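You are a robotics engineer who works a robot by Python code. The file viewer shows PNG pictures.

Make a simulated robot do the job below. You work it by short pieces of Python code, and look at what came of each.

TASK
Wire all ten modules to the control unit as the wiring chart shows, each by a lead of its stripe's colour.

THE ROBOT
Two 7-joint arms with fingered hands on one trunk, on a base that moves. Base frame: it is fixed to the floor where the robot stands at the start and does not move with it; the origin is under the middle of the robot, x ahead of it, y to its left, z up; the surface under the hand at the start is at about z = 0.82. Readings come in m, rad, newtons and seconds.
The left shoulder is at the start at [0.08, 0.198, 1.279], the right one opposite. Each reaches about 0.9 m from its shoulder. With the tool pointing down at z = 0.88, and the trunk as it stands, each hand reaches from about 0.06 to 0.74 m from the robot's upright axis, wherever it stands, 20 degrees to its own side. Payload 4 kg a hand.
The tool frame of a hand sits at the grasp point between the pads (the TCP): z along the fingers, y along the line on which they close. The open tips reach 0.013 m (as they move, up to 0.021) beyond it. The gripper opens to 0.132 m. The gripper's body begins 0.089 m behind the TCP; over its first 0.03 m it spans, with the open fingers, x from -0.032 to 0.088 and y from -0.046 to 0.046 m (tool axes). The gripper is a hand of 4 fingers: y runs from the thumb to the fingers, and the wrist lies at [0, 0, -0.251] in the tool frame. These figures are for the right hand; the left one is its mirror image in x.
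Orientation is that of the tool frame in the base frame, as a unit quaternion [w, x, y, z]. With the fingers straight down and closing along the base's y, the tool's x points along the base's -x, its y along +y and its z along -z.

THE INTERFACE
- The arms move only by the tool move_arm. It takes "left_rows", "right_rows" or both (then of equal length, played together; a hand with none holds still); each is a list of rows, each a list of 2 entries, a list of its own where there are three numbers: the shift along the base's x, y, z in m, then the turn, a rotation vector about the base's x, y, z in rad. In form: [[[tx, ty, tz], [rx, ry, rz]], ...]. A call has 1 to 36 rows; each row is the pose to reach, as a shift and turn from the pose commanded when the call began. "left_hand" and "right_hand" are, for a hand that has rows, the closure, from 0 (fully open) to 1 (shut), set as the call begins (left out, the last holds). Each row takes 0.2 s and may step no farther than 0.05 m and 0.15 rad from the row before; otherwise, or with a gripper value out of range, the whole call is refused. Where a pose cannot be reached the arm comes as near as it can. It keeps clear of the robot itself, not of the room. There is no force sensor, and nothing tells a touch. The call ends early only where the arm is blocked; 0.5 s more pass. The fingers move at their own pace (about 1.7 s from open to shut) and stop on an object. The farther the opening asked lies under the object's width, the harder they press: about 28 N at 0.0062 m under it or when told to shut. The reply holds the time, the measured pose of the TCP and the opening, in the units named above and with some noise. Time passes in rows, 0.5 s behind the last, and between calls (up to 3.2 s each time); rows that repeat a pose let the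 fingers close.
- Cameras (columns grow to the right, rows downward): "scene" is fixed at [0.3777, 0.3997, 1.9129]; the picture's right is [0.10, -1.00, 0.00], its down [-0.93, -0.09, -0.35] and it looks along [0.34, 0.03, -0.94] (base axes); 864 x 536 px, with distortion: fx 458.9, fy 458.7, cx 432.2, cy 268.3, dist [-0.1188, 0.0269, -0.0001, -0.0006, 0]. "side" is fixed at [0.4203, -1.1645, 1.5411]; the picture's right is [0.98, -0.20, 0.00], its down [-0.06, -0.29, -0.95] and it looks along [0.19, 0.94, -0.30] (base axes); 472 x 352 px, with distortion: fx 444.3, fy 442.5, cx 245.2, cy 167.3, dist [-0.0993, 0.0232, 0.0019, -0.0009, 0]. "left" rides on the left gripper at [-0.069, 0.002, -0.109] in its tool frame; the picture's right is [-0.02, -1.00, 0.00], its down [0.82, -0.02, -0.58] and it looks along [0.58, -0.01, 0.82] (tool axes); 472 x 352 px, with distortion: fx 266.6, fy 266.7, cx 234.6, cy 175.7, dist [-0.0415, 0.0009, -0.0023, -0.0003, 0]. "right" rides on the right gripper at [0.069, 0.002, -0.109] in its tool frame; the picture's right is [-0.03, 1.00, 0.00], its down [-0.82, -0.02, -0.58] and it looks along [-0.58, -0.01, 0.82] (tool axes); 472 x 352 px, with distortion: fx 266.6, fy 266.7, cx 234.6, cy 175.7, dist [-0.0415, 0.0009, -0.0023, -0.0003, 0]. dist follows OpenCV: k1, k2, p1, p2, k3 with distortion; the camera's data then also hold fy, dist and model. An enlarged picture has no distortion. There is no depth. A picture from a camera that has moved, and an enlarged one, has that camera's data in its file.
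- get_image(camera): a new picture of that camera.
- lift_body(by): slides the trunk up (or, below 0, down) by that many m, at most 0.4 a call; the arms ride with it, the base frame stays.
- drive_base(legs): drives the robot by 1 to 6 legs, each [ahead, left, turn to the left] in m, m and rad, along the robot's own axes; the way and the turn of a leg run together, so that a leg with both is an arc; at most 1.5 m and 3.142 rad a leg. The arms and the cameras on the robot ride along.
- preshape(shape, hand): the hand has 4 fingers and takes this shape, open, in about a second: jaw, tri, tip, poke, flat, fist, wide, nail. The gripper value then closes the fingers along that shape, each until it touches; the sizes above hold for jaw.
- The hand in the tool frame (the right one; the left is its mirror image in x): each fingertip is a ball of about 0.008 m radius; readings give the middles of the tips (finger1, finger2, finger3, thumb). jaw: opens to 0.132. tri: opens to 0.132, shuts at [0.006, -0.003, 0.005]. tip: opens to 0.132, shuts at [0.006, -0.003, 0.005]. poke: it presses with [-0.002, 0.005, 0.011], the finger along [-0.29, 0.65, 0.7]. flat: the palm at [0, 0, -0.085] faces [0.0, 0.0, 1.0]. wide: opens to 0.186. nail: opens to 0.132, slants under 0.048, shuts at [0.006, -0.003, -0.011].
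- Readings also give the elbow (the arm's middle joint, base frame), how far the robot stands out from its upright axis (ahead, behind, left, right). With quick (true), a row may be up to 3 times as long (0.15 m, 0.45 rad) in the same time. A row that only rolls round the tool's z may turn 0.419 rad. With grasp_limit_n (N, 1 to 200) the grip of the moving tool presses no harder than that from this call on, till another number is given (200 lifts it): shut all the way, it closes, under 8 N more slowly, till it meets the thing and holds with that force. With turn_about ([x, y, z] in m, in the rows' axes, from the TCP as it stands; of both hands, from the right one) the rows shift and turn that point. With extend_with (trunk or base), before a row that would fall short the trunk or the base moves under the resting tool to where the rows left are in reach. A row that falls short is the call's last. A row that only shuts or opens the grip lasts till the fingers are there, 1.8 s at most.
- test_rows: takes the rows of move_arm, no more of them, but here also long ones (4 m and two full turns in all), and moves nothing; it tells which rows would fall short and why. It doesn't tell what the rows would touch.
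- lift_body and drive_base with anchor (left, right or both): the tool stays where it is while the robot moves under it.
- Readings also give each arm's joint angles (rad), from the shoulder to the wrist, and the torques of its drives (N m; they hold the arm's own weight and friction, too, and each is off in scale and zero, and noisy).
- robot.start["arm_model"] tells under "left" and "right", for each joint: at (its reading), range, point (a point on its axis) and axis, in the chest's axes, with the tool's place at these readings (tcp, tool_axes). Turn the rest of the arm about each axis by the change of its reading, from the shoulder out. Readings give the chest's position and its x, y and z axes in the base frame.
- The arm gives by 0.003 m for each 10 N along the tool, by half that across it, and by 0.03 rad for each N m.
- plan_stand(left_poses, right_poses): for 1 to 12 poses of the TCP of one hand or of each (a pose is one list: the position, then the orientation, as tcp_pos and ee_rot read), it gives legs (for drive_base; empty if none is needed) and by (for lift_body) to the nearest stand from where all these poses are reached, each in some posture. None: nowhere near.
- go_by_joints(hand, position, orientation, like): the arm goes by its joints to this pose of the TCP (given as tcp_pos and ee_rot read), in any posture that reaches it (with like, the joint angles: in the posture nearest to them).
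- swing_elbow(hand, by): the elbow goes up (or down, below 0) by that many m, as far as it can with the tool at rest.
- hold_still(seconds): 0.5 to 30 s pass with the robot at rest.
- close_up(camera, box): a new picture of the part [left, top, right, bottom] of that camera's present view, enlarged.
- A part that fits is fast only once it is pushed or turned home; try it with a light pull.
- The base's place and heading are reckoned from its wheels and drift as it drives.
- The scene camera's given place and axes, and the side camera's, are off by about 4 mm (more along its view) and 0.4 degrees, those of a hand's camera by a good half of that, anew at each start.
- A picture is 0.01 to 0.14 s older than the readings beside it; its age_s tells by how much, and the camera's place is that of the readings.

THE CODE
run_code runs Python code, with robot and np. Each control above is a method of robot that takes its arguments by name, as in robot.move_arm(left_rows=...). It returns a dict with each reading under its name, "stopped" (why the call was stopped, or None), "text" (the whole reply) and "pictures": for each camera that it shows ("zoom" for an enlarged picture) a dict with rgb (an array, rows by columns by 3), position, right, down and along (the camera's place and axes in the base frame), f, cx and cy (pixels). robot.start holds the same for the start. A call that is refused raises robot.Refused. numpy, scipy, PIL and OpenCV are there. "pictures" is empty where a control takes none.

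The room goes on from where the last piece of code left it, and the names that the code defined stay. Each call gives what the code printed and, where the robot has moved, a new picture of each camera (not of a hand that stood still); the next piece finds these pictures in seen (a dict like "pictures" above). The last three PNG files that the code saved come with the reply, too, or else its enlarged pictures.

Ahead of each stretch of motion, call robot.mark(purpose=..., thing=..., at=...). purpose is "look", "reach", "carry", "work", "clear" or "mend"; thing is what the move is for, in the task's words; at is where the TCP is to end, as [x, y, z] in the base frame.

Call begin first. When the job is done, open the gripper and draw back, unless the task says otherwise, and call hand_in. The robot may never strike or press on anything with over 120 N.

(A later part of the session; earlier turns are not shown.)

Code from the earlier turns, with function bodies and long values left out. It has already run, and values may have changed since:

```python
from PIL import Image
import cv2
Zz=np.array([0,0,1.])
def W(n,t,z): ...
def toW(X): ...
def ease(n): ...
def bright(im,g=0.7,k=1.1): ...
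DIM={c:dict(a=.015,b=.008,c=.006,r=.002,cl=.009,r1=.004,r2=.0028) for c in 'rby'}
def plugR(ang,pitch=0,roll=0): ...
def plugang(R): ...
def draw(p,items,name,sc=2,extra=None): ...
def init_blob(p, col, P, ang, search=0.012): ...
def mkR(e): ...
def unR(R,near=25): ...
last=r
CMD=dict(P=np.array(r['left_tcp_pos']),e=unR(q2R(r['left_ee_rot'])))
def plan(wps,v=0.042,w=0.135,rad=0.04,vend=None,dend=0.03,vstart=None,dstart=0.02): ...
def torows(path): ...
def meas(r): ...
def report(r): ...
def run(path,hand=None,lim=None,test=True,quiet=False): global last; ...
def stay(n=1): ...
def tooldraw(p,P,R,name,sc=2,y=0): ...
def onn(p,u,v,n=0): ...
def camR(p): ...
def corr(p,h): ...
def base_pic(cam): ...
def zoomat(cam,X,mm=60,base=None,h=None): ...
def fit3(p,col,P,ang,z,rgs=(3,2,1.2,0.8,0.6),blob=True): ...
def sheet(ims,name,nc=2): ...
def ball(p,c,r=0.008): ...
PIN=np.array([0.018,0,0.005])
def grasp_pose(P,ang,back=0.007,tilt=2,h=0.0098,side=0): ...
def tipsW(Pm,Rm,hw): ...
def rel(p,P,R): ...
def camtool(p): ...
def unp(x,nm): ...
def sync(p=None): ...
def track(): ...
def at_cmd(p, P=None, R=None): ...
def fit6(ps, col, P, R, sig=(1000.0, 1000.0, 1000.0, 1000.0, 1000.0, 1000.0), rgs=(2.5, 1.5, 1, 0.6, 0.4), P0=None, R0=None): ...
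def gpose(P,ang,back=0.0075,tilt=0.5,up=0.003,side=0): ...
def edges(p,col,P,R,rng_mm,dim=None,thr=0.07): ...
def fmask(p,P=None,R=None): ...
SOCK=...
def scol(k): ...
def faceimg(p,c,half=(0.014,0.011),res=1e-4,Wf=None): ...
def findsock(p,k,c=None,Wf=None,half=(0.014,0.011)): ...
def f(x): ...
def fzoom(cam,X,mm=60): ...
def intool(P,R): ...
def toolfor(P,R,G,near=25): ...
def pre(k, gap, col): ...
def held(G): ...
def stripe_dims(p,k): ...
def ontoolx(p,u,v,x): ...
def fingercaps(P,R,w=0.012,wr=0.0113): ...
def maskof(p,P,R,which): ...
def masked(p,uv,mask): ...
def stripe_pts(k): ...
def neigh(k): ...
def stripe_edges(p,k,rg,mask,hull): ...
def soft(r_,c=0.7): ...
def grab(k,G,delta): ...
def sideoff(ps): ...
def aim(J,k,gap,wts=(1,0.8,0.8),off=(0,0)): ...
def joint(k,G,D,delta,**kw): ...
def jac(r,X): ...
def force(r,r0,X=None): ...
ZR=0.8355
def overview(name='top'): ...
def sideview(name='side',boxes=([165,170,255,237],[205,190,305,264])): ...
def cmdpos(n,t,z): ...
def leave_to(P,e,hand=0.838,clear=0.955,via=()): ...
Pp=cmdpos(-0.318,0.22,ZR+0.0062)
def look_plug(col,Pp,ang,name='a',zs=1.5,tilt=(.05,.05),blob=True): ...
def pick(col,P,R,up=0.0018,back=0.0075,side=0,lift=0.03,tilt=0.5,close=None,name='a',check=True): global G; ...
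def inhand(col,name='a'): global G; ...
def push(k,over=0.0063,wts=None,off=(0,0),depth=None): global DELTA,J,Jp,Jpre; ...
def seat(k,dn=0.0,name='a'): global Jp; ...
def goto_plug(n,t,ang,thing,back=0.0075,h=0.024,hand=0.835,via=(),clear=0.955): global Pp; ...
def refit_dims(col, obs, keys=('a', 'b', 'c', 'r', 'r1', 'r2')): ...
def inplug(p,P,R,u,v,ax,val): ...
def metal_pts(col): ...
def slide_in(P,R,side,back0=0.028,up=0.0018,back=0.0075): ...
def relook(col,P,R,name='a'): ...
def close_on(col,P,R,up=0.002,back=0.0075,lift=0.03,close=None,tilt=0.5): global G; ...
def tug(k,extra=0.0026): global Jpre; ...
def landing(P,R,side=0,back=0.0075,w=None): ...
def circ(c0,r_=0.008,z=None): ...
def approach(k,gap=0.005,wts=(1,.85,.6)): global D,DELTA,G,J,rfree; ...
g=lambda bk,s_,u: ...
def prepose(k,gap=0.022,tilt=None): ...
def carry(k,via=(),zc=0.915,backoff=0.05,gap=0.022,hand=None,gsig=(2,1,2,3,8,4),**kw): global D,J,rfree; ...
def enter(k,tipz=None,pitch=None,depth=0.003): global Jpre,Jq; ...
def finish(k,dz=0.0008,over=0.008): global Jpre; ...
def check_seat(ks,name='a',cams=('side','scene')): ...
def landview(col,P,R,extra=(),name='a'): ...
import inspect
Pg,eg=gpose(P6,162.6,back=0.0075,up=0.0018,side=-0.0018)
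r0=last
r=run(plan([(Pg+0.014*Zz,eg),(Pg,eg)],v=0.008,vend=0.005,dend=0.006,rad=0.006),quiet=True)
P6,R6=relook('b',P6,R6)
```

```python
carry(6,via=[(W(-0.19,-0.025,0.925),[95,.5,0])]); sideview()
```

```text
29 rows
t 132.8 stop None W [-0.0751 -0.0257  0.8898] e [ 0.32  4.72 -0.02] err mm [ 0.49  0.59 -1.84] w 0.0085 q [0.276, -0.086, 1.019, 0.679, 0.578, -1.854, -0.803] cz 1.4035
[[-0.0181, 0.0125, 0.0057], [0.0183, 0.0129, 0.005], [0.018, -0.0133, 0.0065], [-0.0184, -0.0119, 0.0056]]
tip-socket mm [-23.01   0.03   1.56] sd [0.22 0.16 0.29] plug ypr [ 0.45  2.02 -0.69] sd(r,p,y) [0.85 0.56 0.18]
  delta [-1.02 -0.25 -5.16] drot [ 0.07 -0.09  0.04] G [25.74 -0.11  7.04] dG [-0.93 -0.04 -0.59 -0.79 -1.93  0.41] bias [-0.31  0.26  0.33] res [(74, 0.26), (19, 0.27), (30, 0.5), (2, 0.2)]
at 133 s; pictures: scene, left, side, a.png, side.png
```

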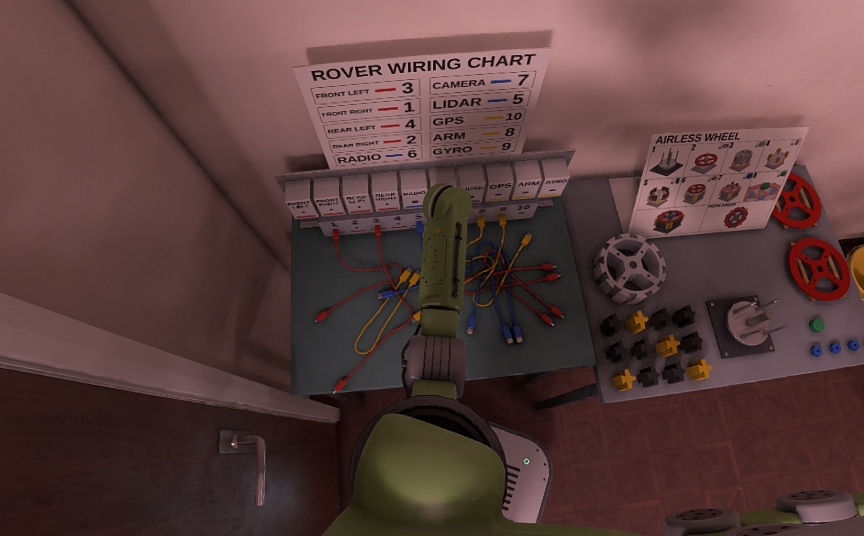

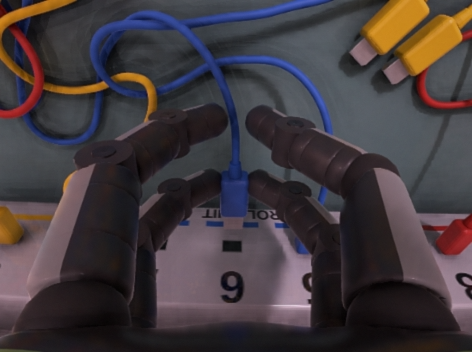

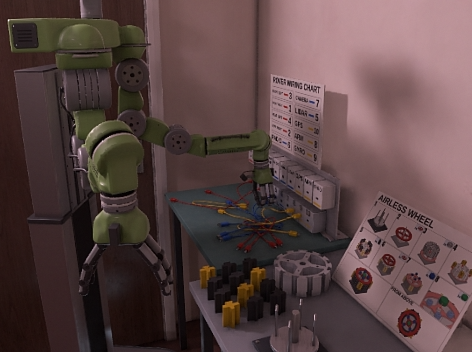

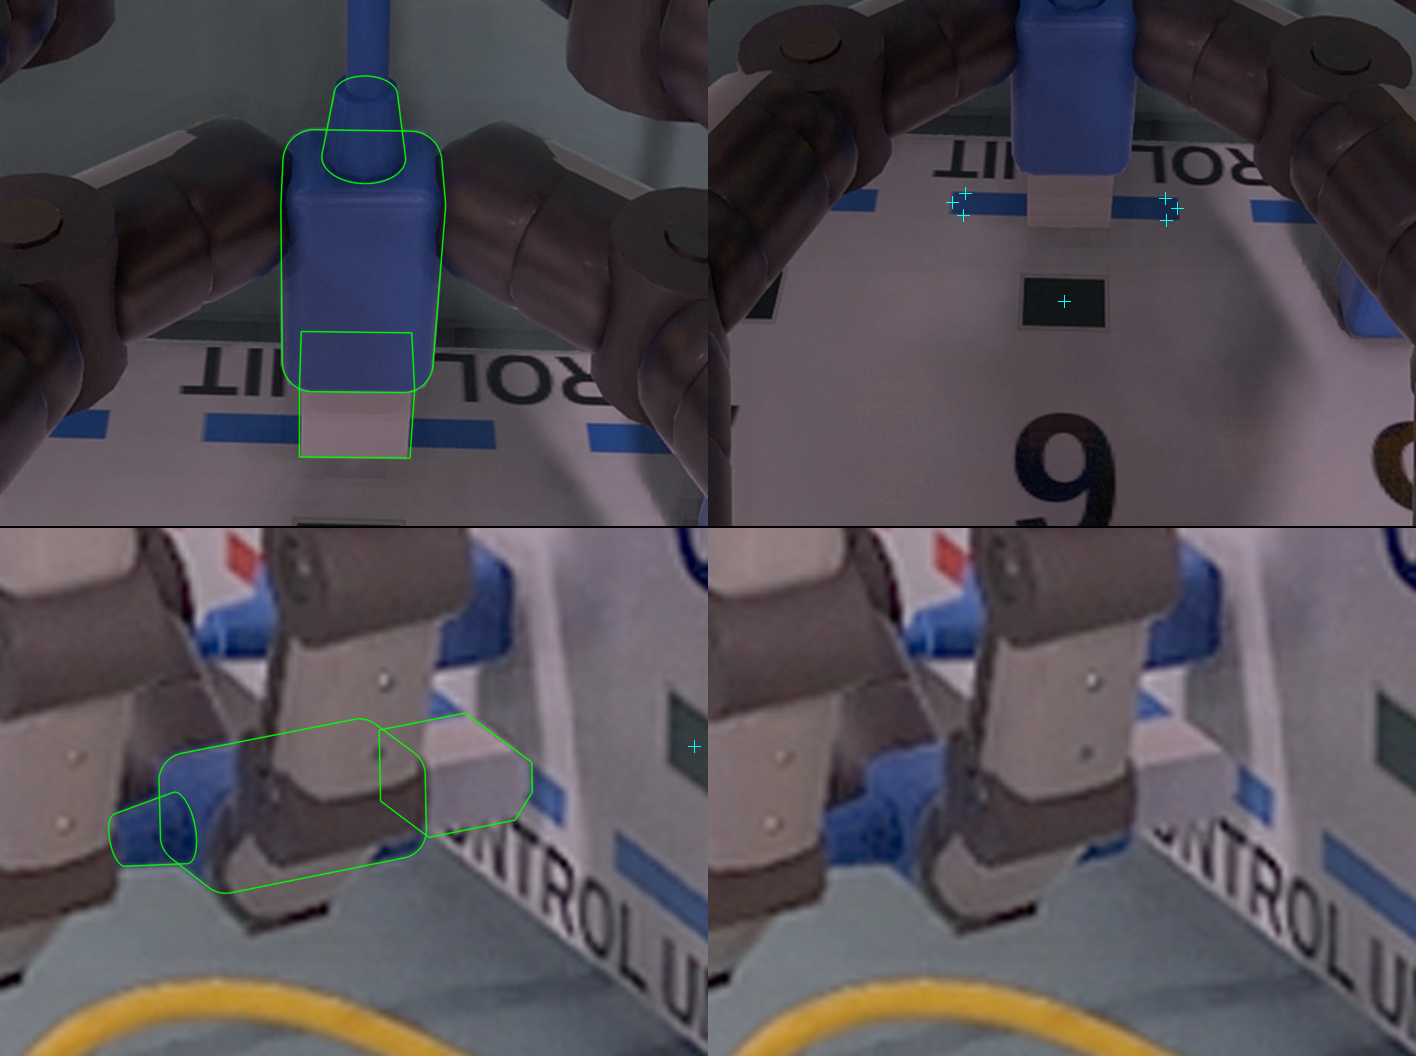

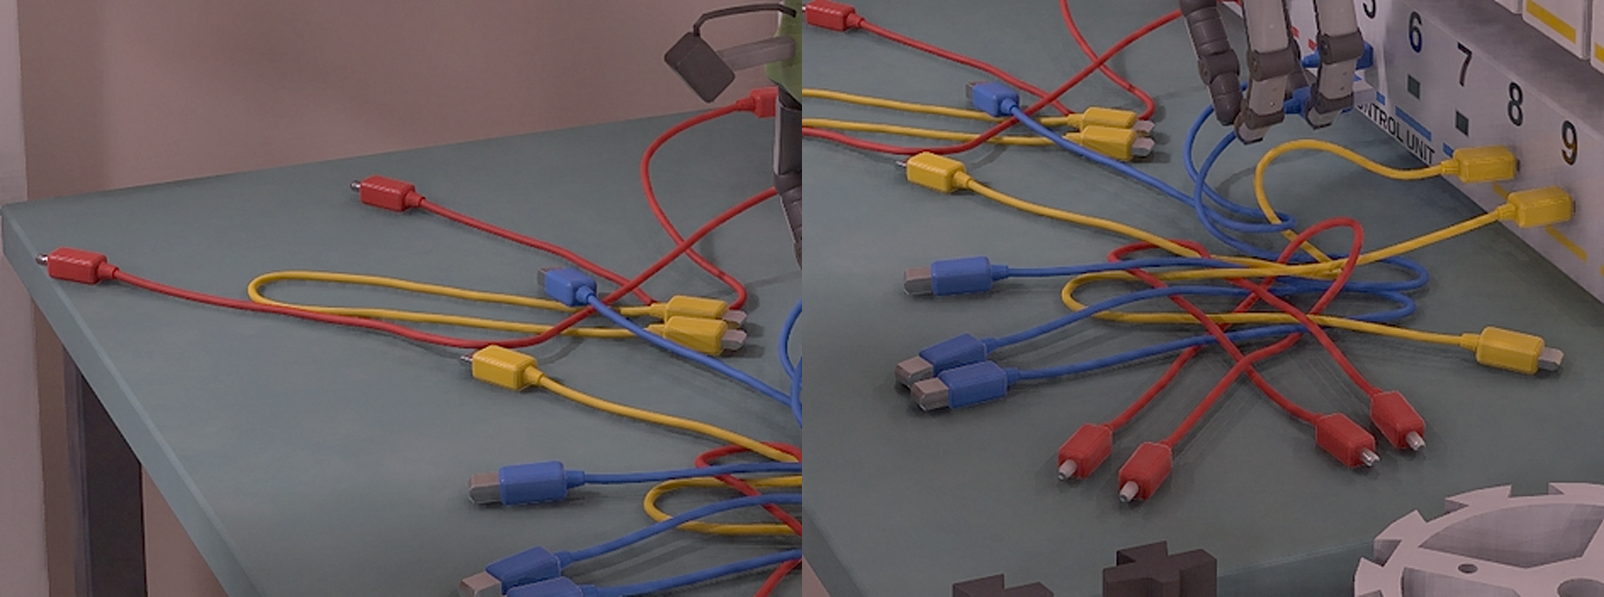

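```python
push(6,over=0.008)
```

```text
t 135.9 stop None W [-0.0376 -0.0236  0.8896] e [-0.39  3.25  0.27] err mm [-6.69  2.36 -1.81] w 0.0083 q [0.29, 0.175, 0.853, 0.524, 0.557, -1.81, -0.85] cz 1.4034
push (array([13.2, -0.2, -0.4]), 4.8) [[0.0183, 0.0129, 0.005], [0.0174, -0.0128, 0.0054]]
tip-socket mm [13.61 -0.48  1.11] sd [0.46 0.46 0.6 ] plug ypr [-0.2   2.22 -0.29] sd(r,p,y) [0.67 0.81 0.16]
  delta [-7.87 -0.2  -4.88] drot [ 0.14 -0.04 -0.15] G [24.67  0.23  7.07] dG [ 0.13  0.35  0.03 -0.09 -1.26 -0.02] bias [-0.2   0.08 -0.08] res [(75, 0.27), (12, 0.18), (2, 1.7)]
at 136 s; pictures: scene, left, side, a.png
```

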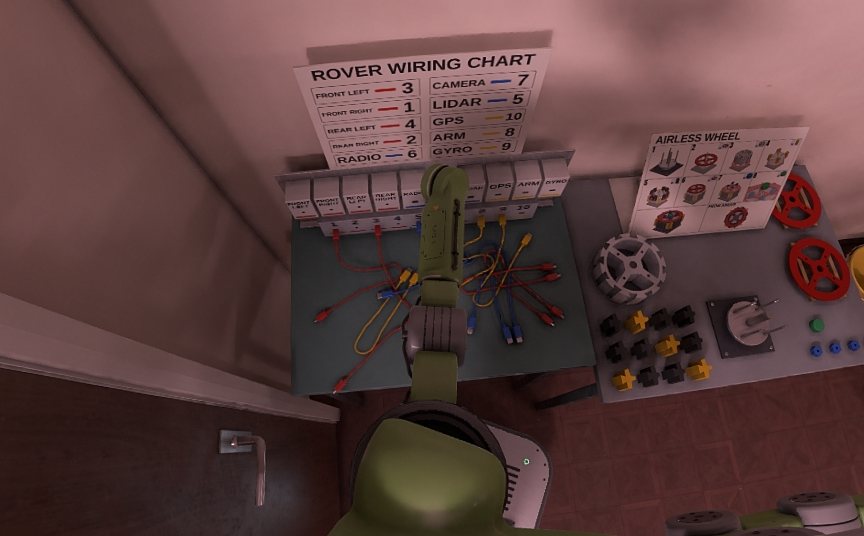

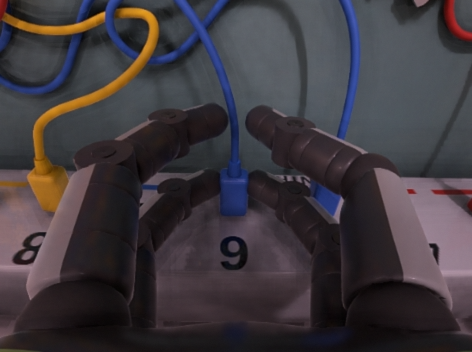

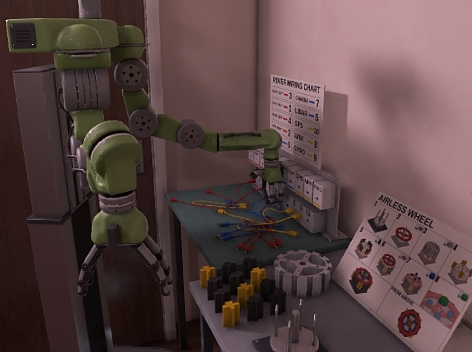

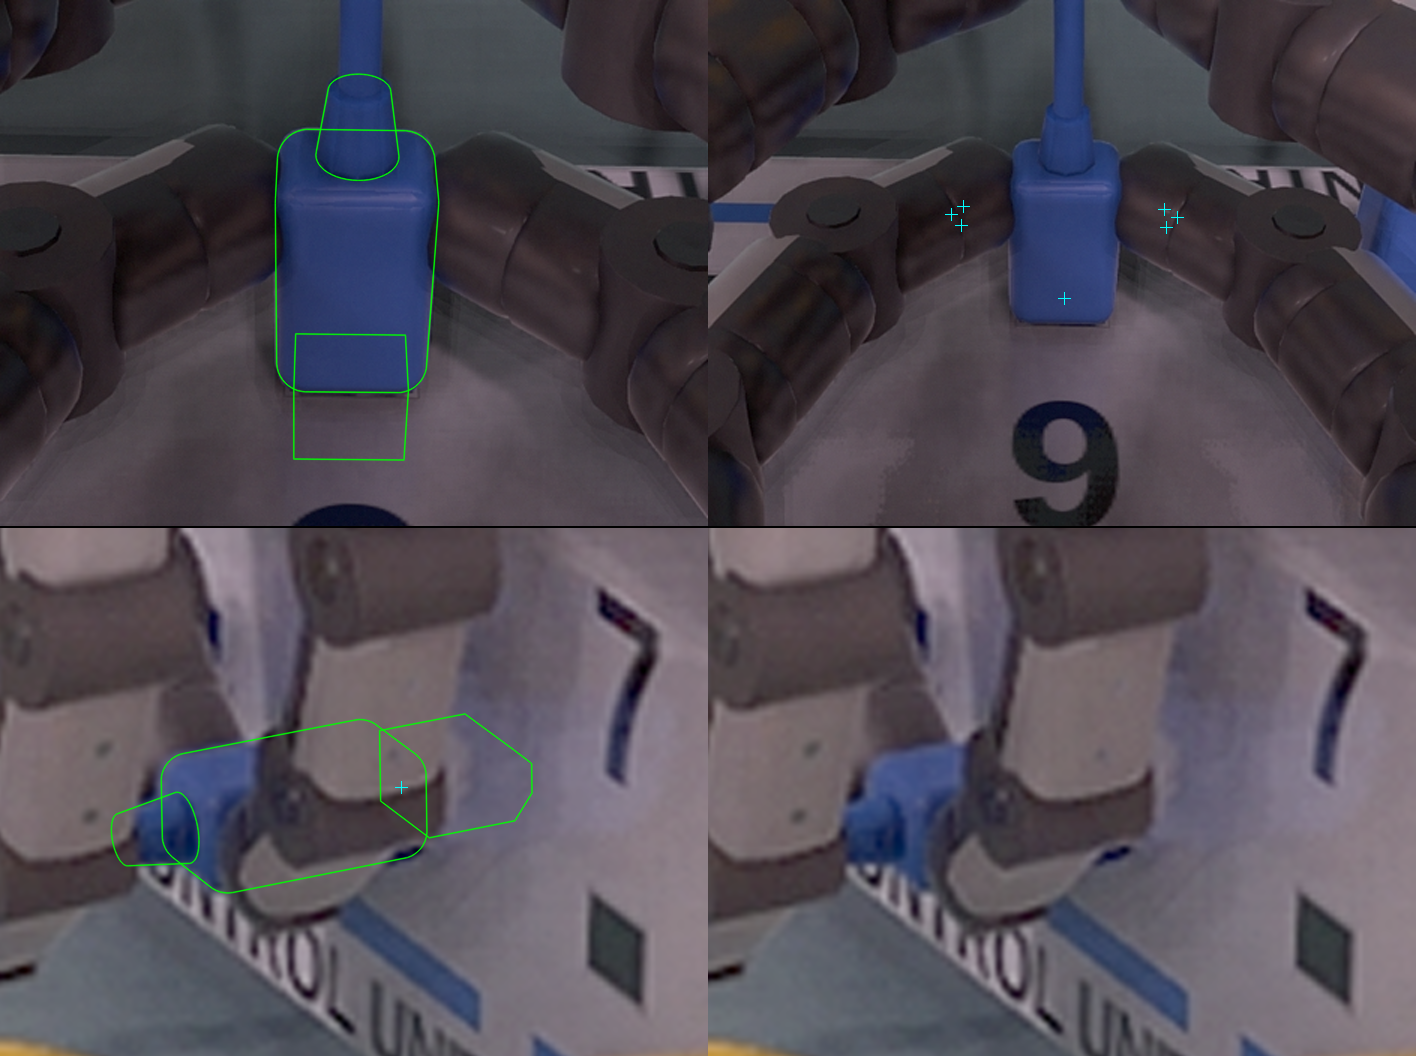

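```python
tug(6); ps=overview()
```

```text
pull 9.4 (array([-3.8,  0.8,  3.1]), 3.1)
tip-socket mm [13.95 -0.6   0.02] sd [0.35 0.46 0.4 ] plug ypr [-0.41 -0.49 -0.4 ] sd(r,p,y) [0.67 0.61 0.16]
  delta [ 0.96 -0.18 -4.53] drot [-0.06 -0.02  0.06] G [25.66  0.35  7.08] dG [ 0.68  0.12  0.01  0.08  2.29 -0.4 ] bias [-0.22  0.24 -0.07] res [(73, 0.19), (14, 0.11), (1, 0.57)]
moved out by -0.35
at 137 s; pictures: scene, side, top.png
```

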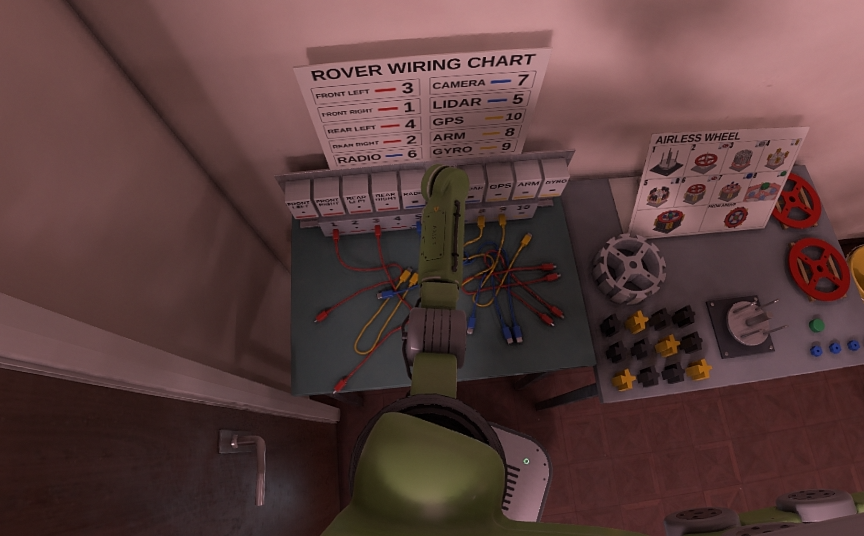

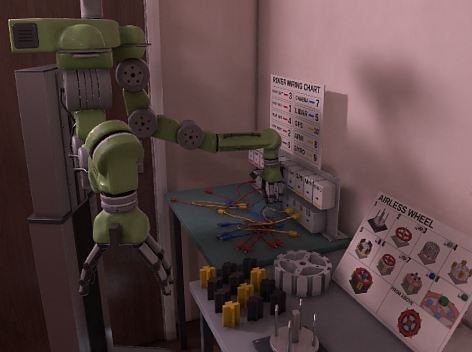

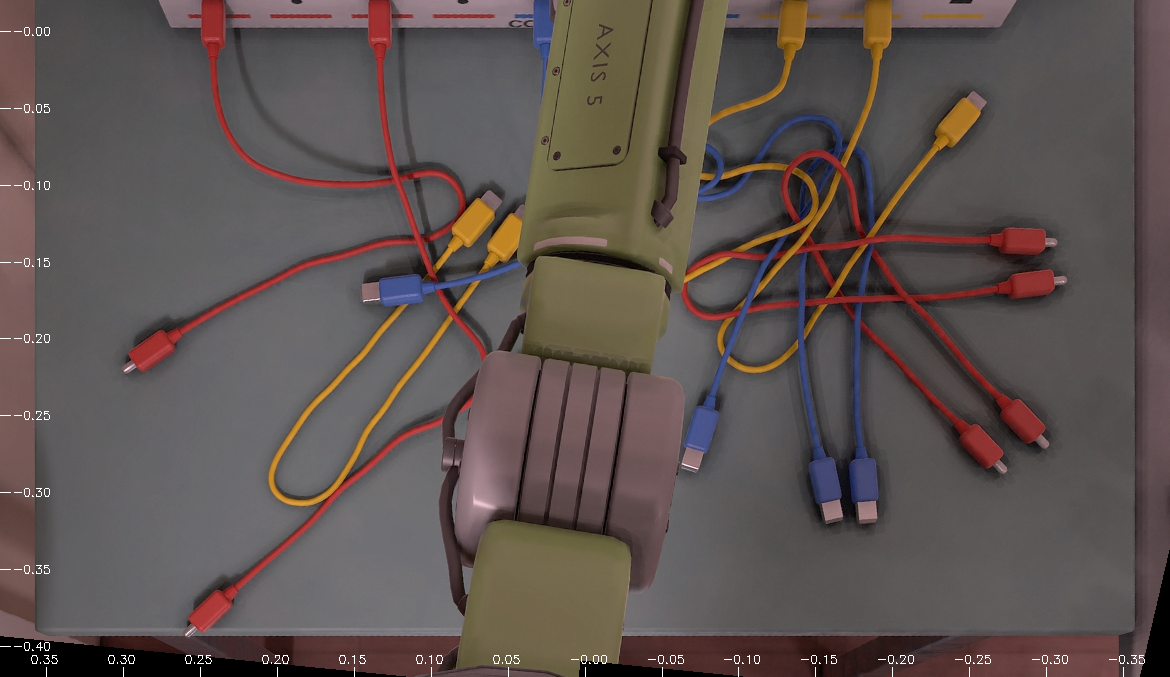

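```python
def weave(n,t,mm=130,name='a',s=2.2):
    X=W(n,t,ZR+0.01)
    ims=[cv2.resize(bright(fzoom(c,X,mm)['rgb'],0.62),None,fx=s,fy=s,interpolation=cv2.INTER_CUBIC) for c in ('scene','side')]
    Image.fromarray(ims[0]).save(name+'.png');Image.fromarray(ims[1]).save(name+'2.png')
weave(-0.15,-0.15,240,s=1.8)
```

```text
at 137 s; pictures: a.png, a2.png
```

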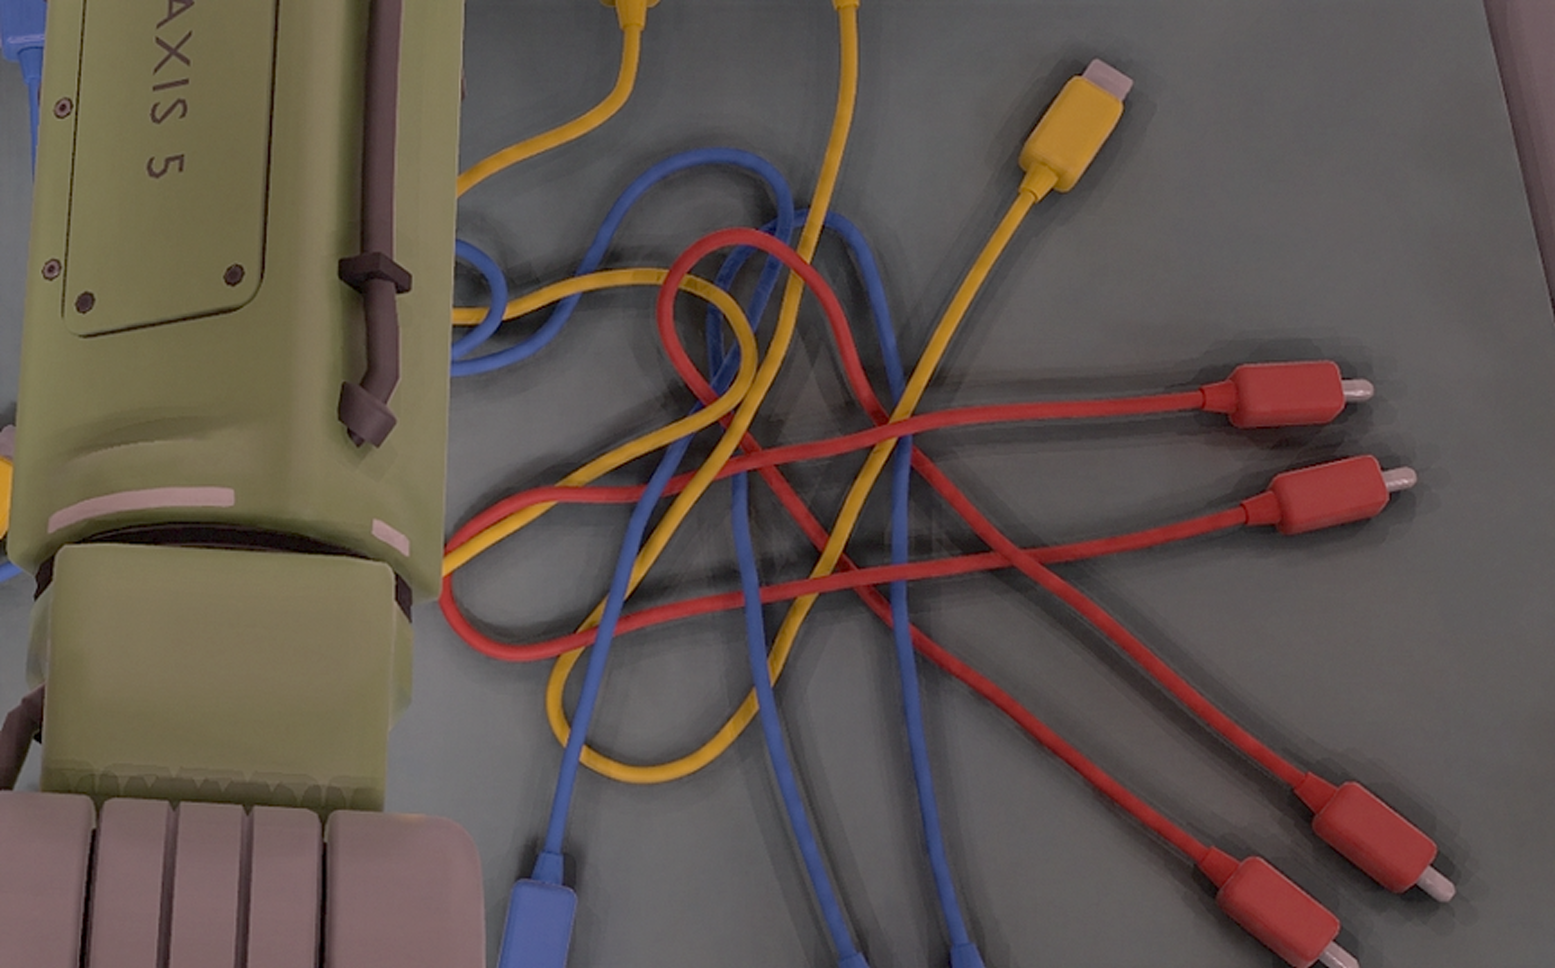

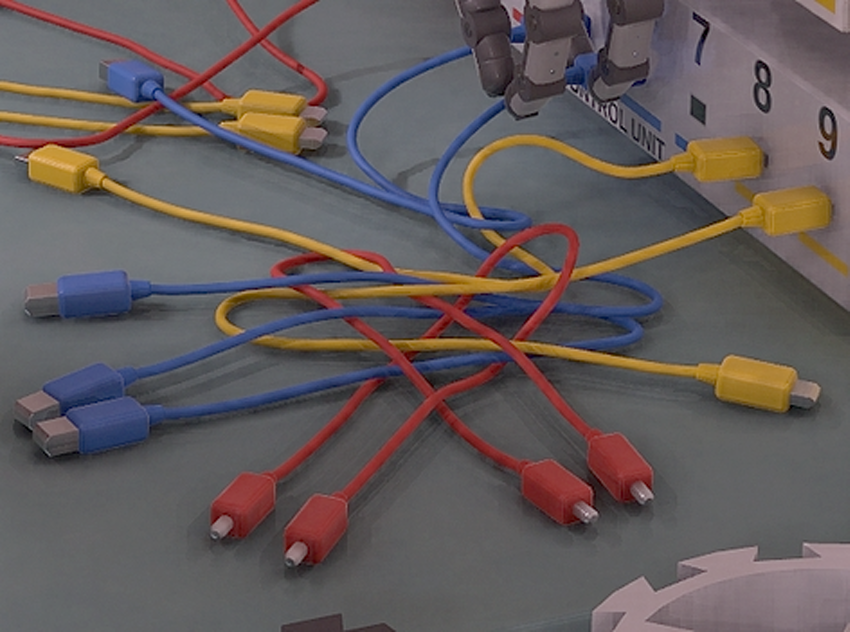

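```python
goto_plug(-0.292,-0.157,189,'blue plug for port 7',hand=0.83,h=0.028)
P7,R7=look_plug('b',Pp+0.002*Zz,191,zs=2.5,tilt=(3,15))
check_seat([6,8],'b')
```

```text
37 rows
t 146.2 stop None W [-0.2658 -0.1521  0.8811] e [188.75   0.81  -0.03] err mm [-0.06  0.64 -0.4 ] w 0.0228 q [-0.188, -0.703, 1.557, 0.653, 0.585, -1.833, 2.941] cz 1.4009
plug [-0.2904 -0.154   0.8464] [-167.04   -2.76    0.13] {'med': 0.2, 'n': 136, 'sd': [0.24, 0.05, 0.38, 0.62, 0.84, 0.15]}
6 front gap mm 0.23 t,z [0.1 0.4] [-0.8 -1.2 -1.7] 0.16 160 0.12
8 front gap mm 0.59 t,z [1.6 0.5] [-6.3 -1.3 -1.3] 0.32 166 0.12
at 146 s; pictures: scene, left, side, a.png, b.png
```

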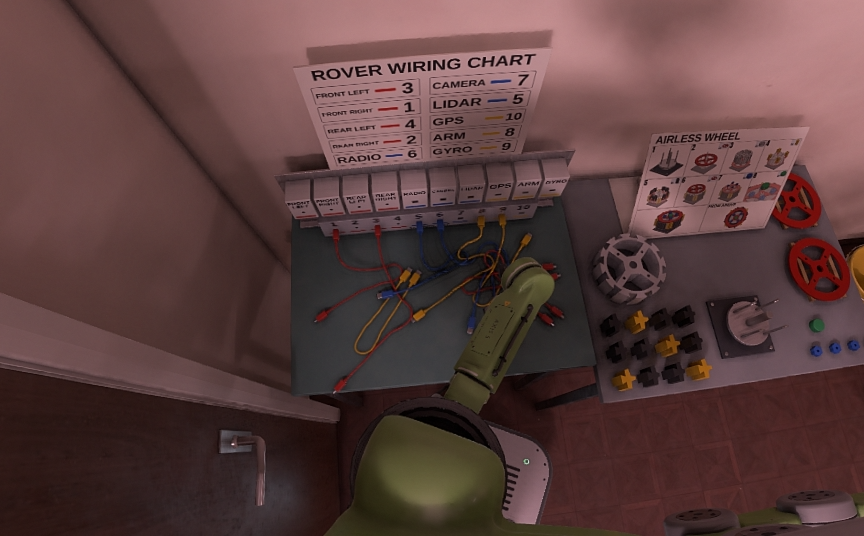

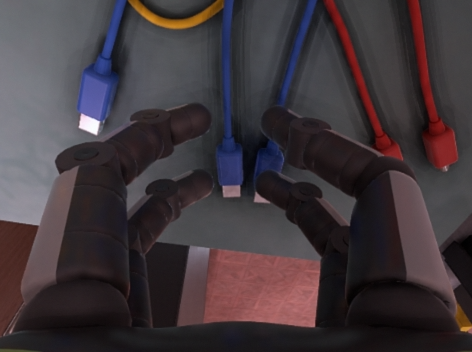

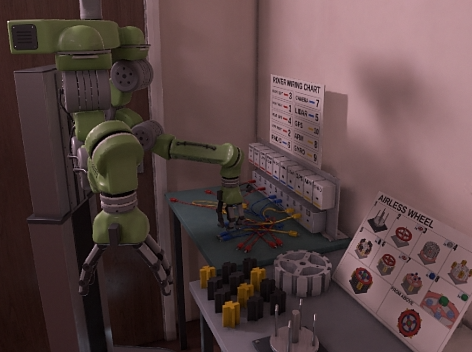

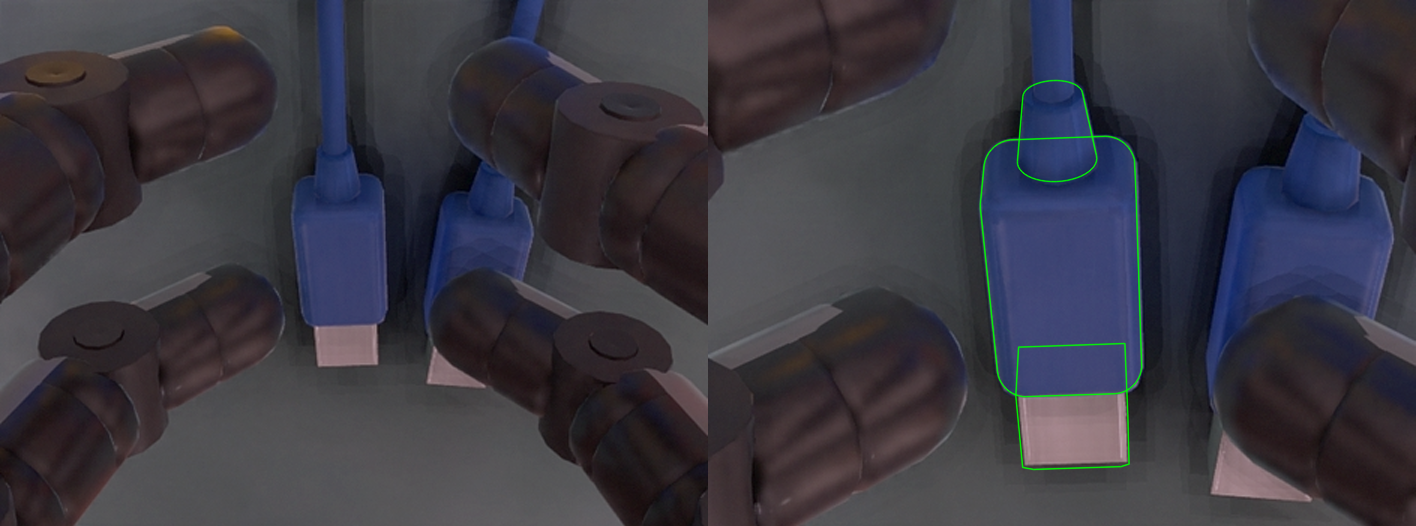

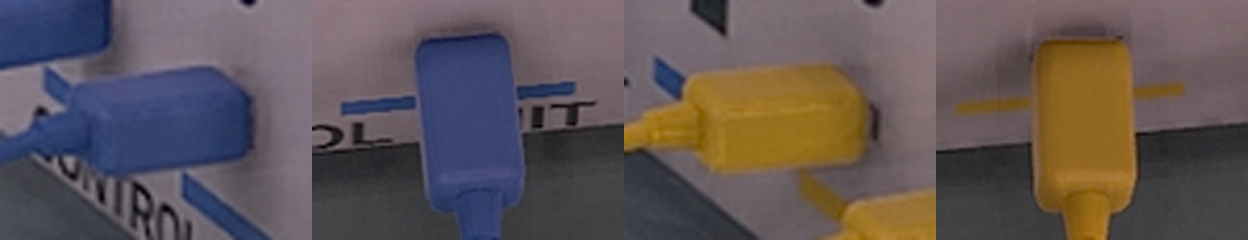

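```python
landview('b',P7,R7)
b=at_cmd(base_pic('left'));Pn=cmdpos(-0.292,-0.182,ZR+0.0062);pa=at_cmd(zoomat('left',Pn,55,b));w_=last['left_width']/2+0.008
pa['mask']=[(c0,r_) for c0,r_,s_,x_ in fingercaps(CMD['P'],mkR(CMD['e']),w_,w_)]
d=init_blob(pa,'b',Pn,182,0.005)
Pn,Rn,inf=fit6([pa],'b',W(-0.291,-0.179,0.8445),plugR(182),sig=(1e3,1e3,.7,.3,1,1e3),rgs=(3,2,1.2,0.7,0.4));print(toW(Pn),plugang(Rn),inf, R7.T@(Pn-P7));draw(pa,[('b',Pn,Rn)],'b',1.5)
```

```text
[-0.2897 -0.1791  0.8465] [-175.5489    0.0383   -0.2181] {'med': 0.34, 'n': 78, 'sd': [0.24, 0.11, 0.45, 0.29, 0.86, 0.25]} [0.005  0.0246 0.0003]
at 146 s; pictures: a.png, b.png
```

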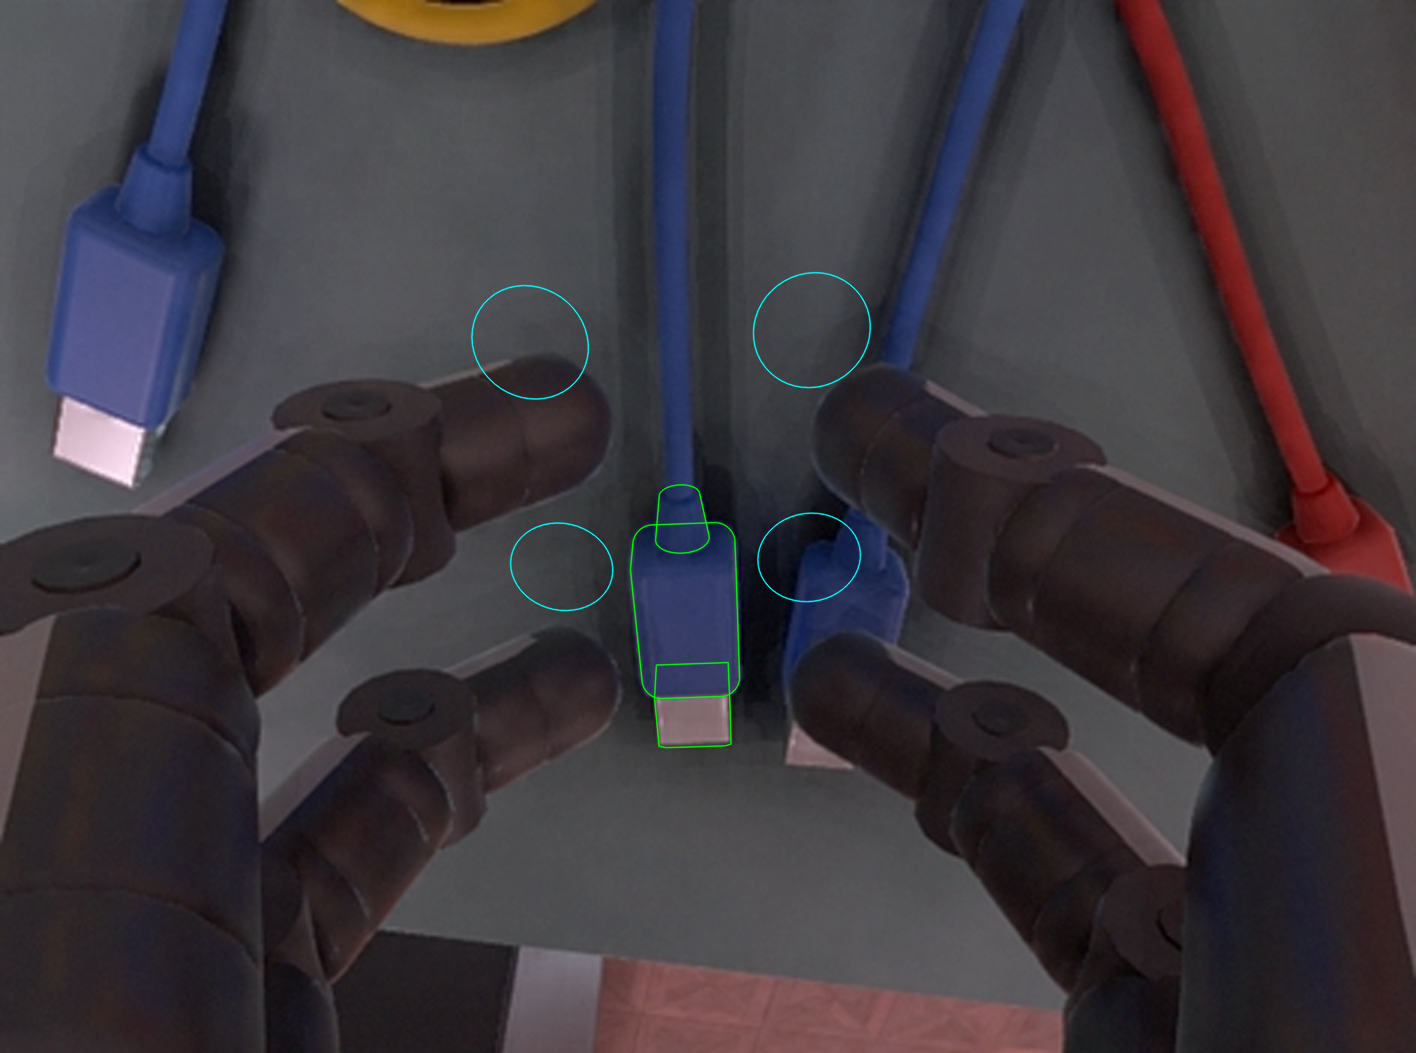

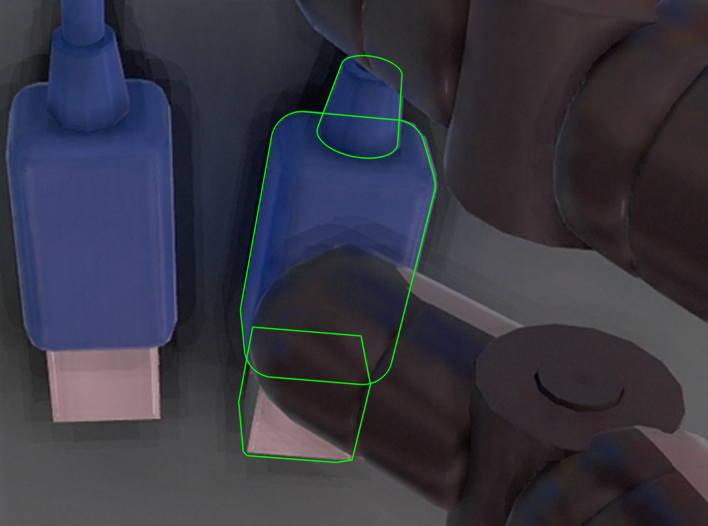

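```python
g=lambda bk,s_,u=0:gpose(P7,191.,back=bk,side=s_,up=0.003+u)
robot.mark(purpose='reach',thing='blue plug for port 7',at=g(0.0075,-0.001)[0].tolist());r0=last
r=run(plan([g(0.020,-0.003,0.014),g(0.020,-0.003),g(0.019,0.0045),g(0.013,-0.0012),g(0.0075,-0.0012,-0.0005)],v=0.007,vend=0.004,dend=0.02,rad=0.0015),quiet=True);print('down',force(r,r0,CMD['P']),r['left_width'])
P7,R7=relook('b',P7,R7)
```

```text
down (array([-1.9, -0.2, -1.2]), 1.3) 0.0234
pinch in plug [-11.51   0.28   1.98] [-0.2944 -0.1534  0.8462] [-168.1   -3.8    0. ] {'med': 0.28, 'n': 126, 'sd': [0.24, 0.06, 0.3, 0.27, 0.55, 0.15]}
at 149 s; pictures: scene, left, side, a.png
```

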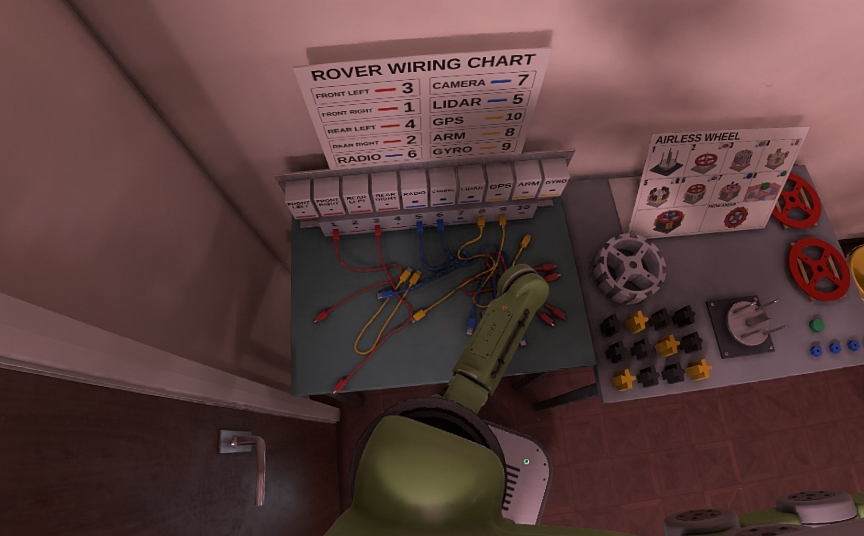

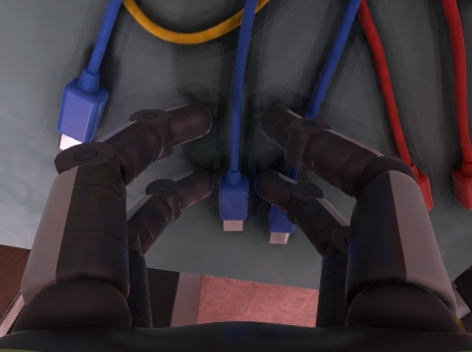

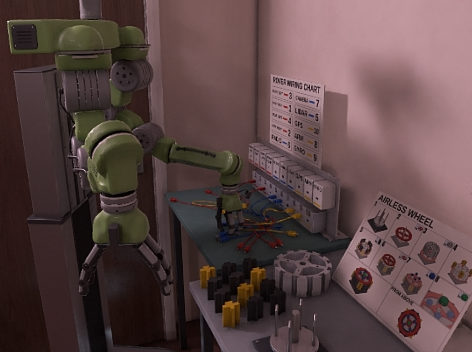

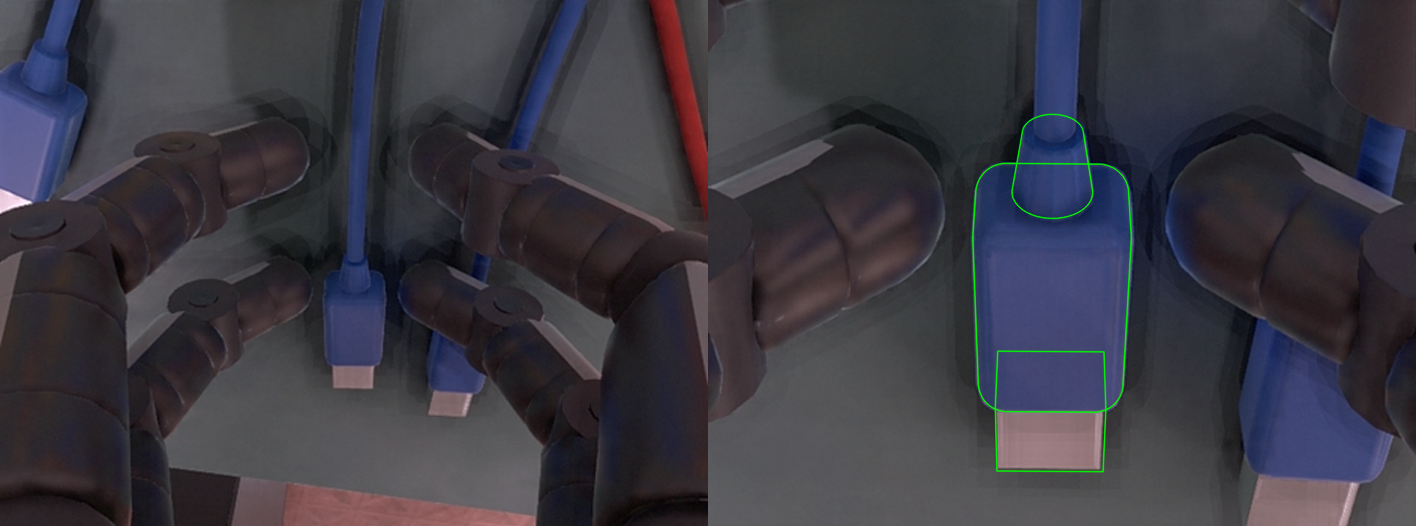

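```python
g=lambda bk,s_,u=0:gpose(P7,191.5,back=bk,side=s_,up=0.0024+u)
r=run(np.array([np.r_[g(0.011,-0.0027)],np.r_[g(0.007,-0.0027)]]),quiet=True)
P7,R7=relook('b',P7,R7)
pin=R7.T@(CMD['P']+mkR(CMD['e'])@PIN-P7)
if pin[0]>-0.0095:
    robot.mark(purpose='carry',thing='blue plug to port 7',at=(CMD['P']+0.03*Zz).tolist())
    Pg,eg=gpose(P7,191.5,back=-pin[0],side=-0.0005,up=0.002);G=((mkR(eg).T@(P7-Pg))*[1,0,1],mkR(eg).T@R7)
    run(np.r_[np.tile(np.r_[Pg,eg],(3,1)),[np.r_[Pg+0.03*u*Zz,eg] for u in ease(3)[0]]],hand=1-(2*DIM['b']['b']-0.0078)/0.132,test=False);inhand('b')
```

```text
pinch in plug [-9.42 -1.78  2.39] [-0.2967 -0.153   0.8454] [-168.5   -4.7   -0.1] {'med': 0.41, 'n': 116, 'sd': [0.28, 0.07, 0.36, 0.27, 0.57, 0.17]}
t 152.0 stop None W [-0.2701 -0.1461  0.8809] e [191.31   0.52  -0.34] err mm [-0.19  0.93 -1.35] w 0.0119 q [-0.185, -0.731, 1.541, 0.709, 0.592, -1.85, 2.991] cz 1.4011
G [27.26  0.34  7.1 ] ypr [-360.92   -5.86   -0.42] {'med': 0.16, 'n': 70, 'sd': [0.38, 0.1, 0.48, 0.77, 0.74, 0.18]} [[-0.0185, 0.0072, 0.0026], [0.0175, 0.0129, 0.0051], [0.0178, -0.0125, 0.0034], [-0.0184, -0.0076, 0.003]]
at 152 s; pictures: scene, left, side, a.png
```

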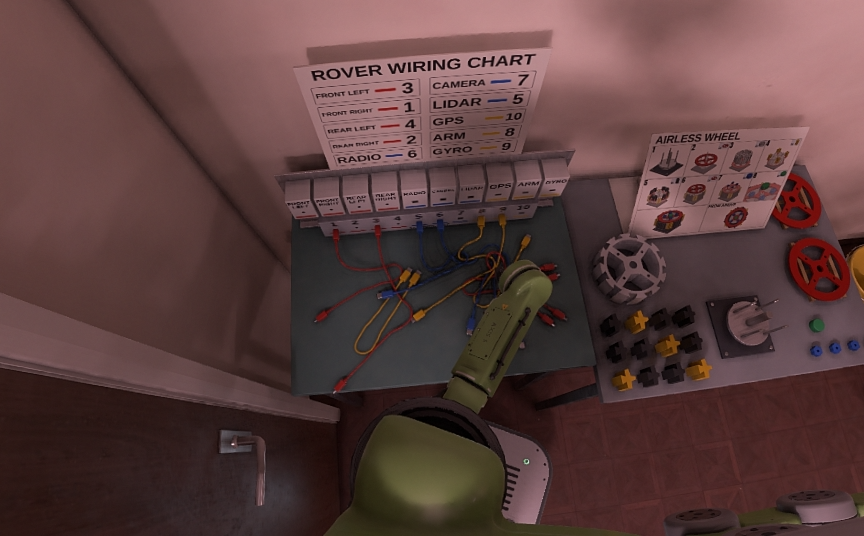

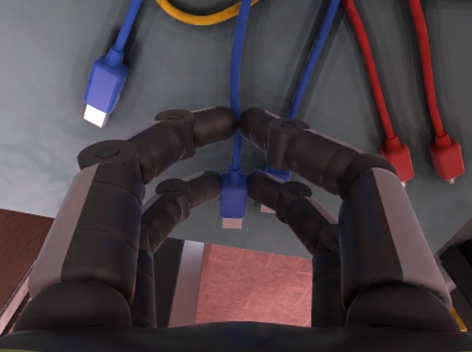

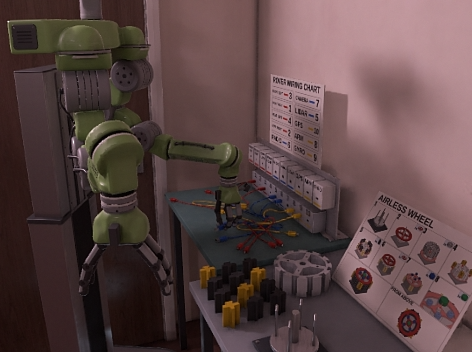

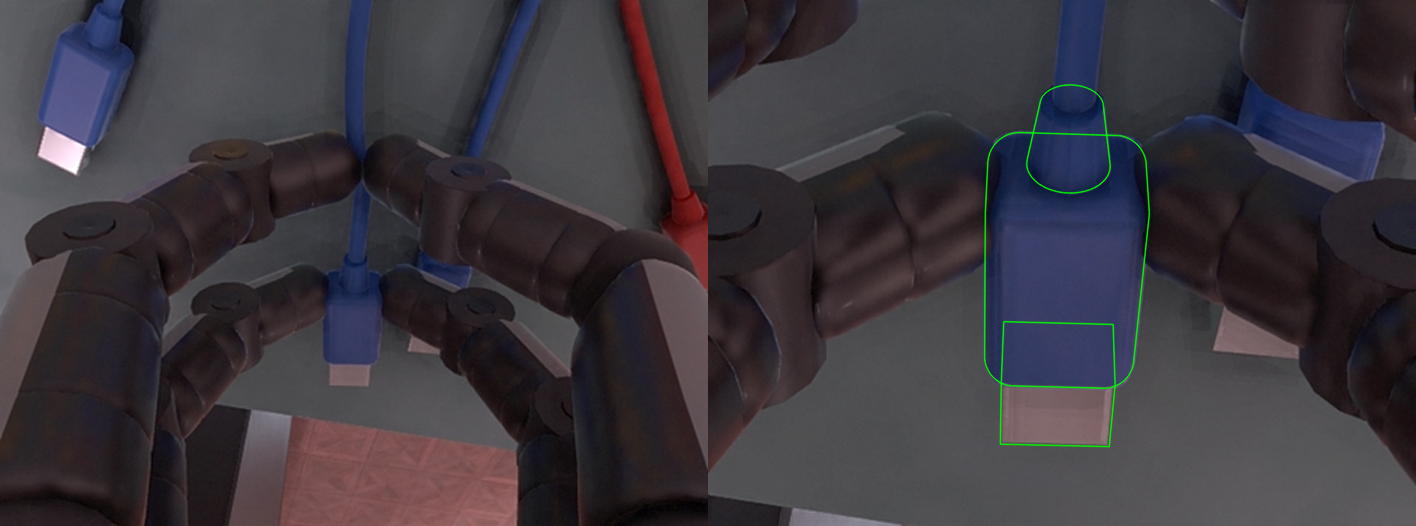

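```python
carry(7,via=[(W(-0.22,-0.115,0.925),[110,.5,0])],backoff=0.04,zc=0.92); sideview()
```

```text
33 rows
t 159.1 stop None W [-0.077  -0.0765  0.8885] e [0.87 6.5  0.46] err mm [-0.73  1.42 -1.7 ] w 0.0047 q [0.152, -0.037, 0.906, 0.784, 0.557, -1.874, -0.66] cz 1.4001
[[-0.0186, 0.0094, 0.0051], [0.0186, 0.0149, 0.0062], [0.0178, -0.014, 0.0075], [-0.0178, -0.0102, 0.0043]]
tip-socket mm [-23.45  -0.44   0.51] sd [0.25 0.16 0.39] plug ypr [-0.2   4.37  0.19] sd(r,p,y) [0.93 0.73 0.2 ]
  delta [-2.91 -0.32 -4.01] drot [ 0.09 -0.8  -0.02] G [27.33  0.61 10.25] dG [ 0.06  0.27  3.15 -0.01 -3.58 -0.23] bias [-0.62  1.62  0.17] res [(74, 0.35), (28, 1.47), (31, 0.43), (2, 0.17)]
at 159 s; pictures: scene, left, side, a.png, side.png
```

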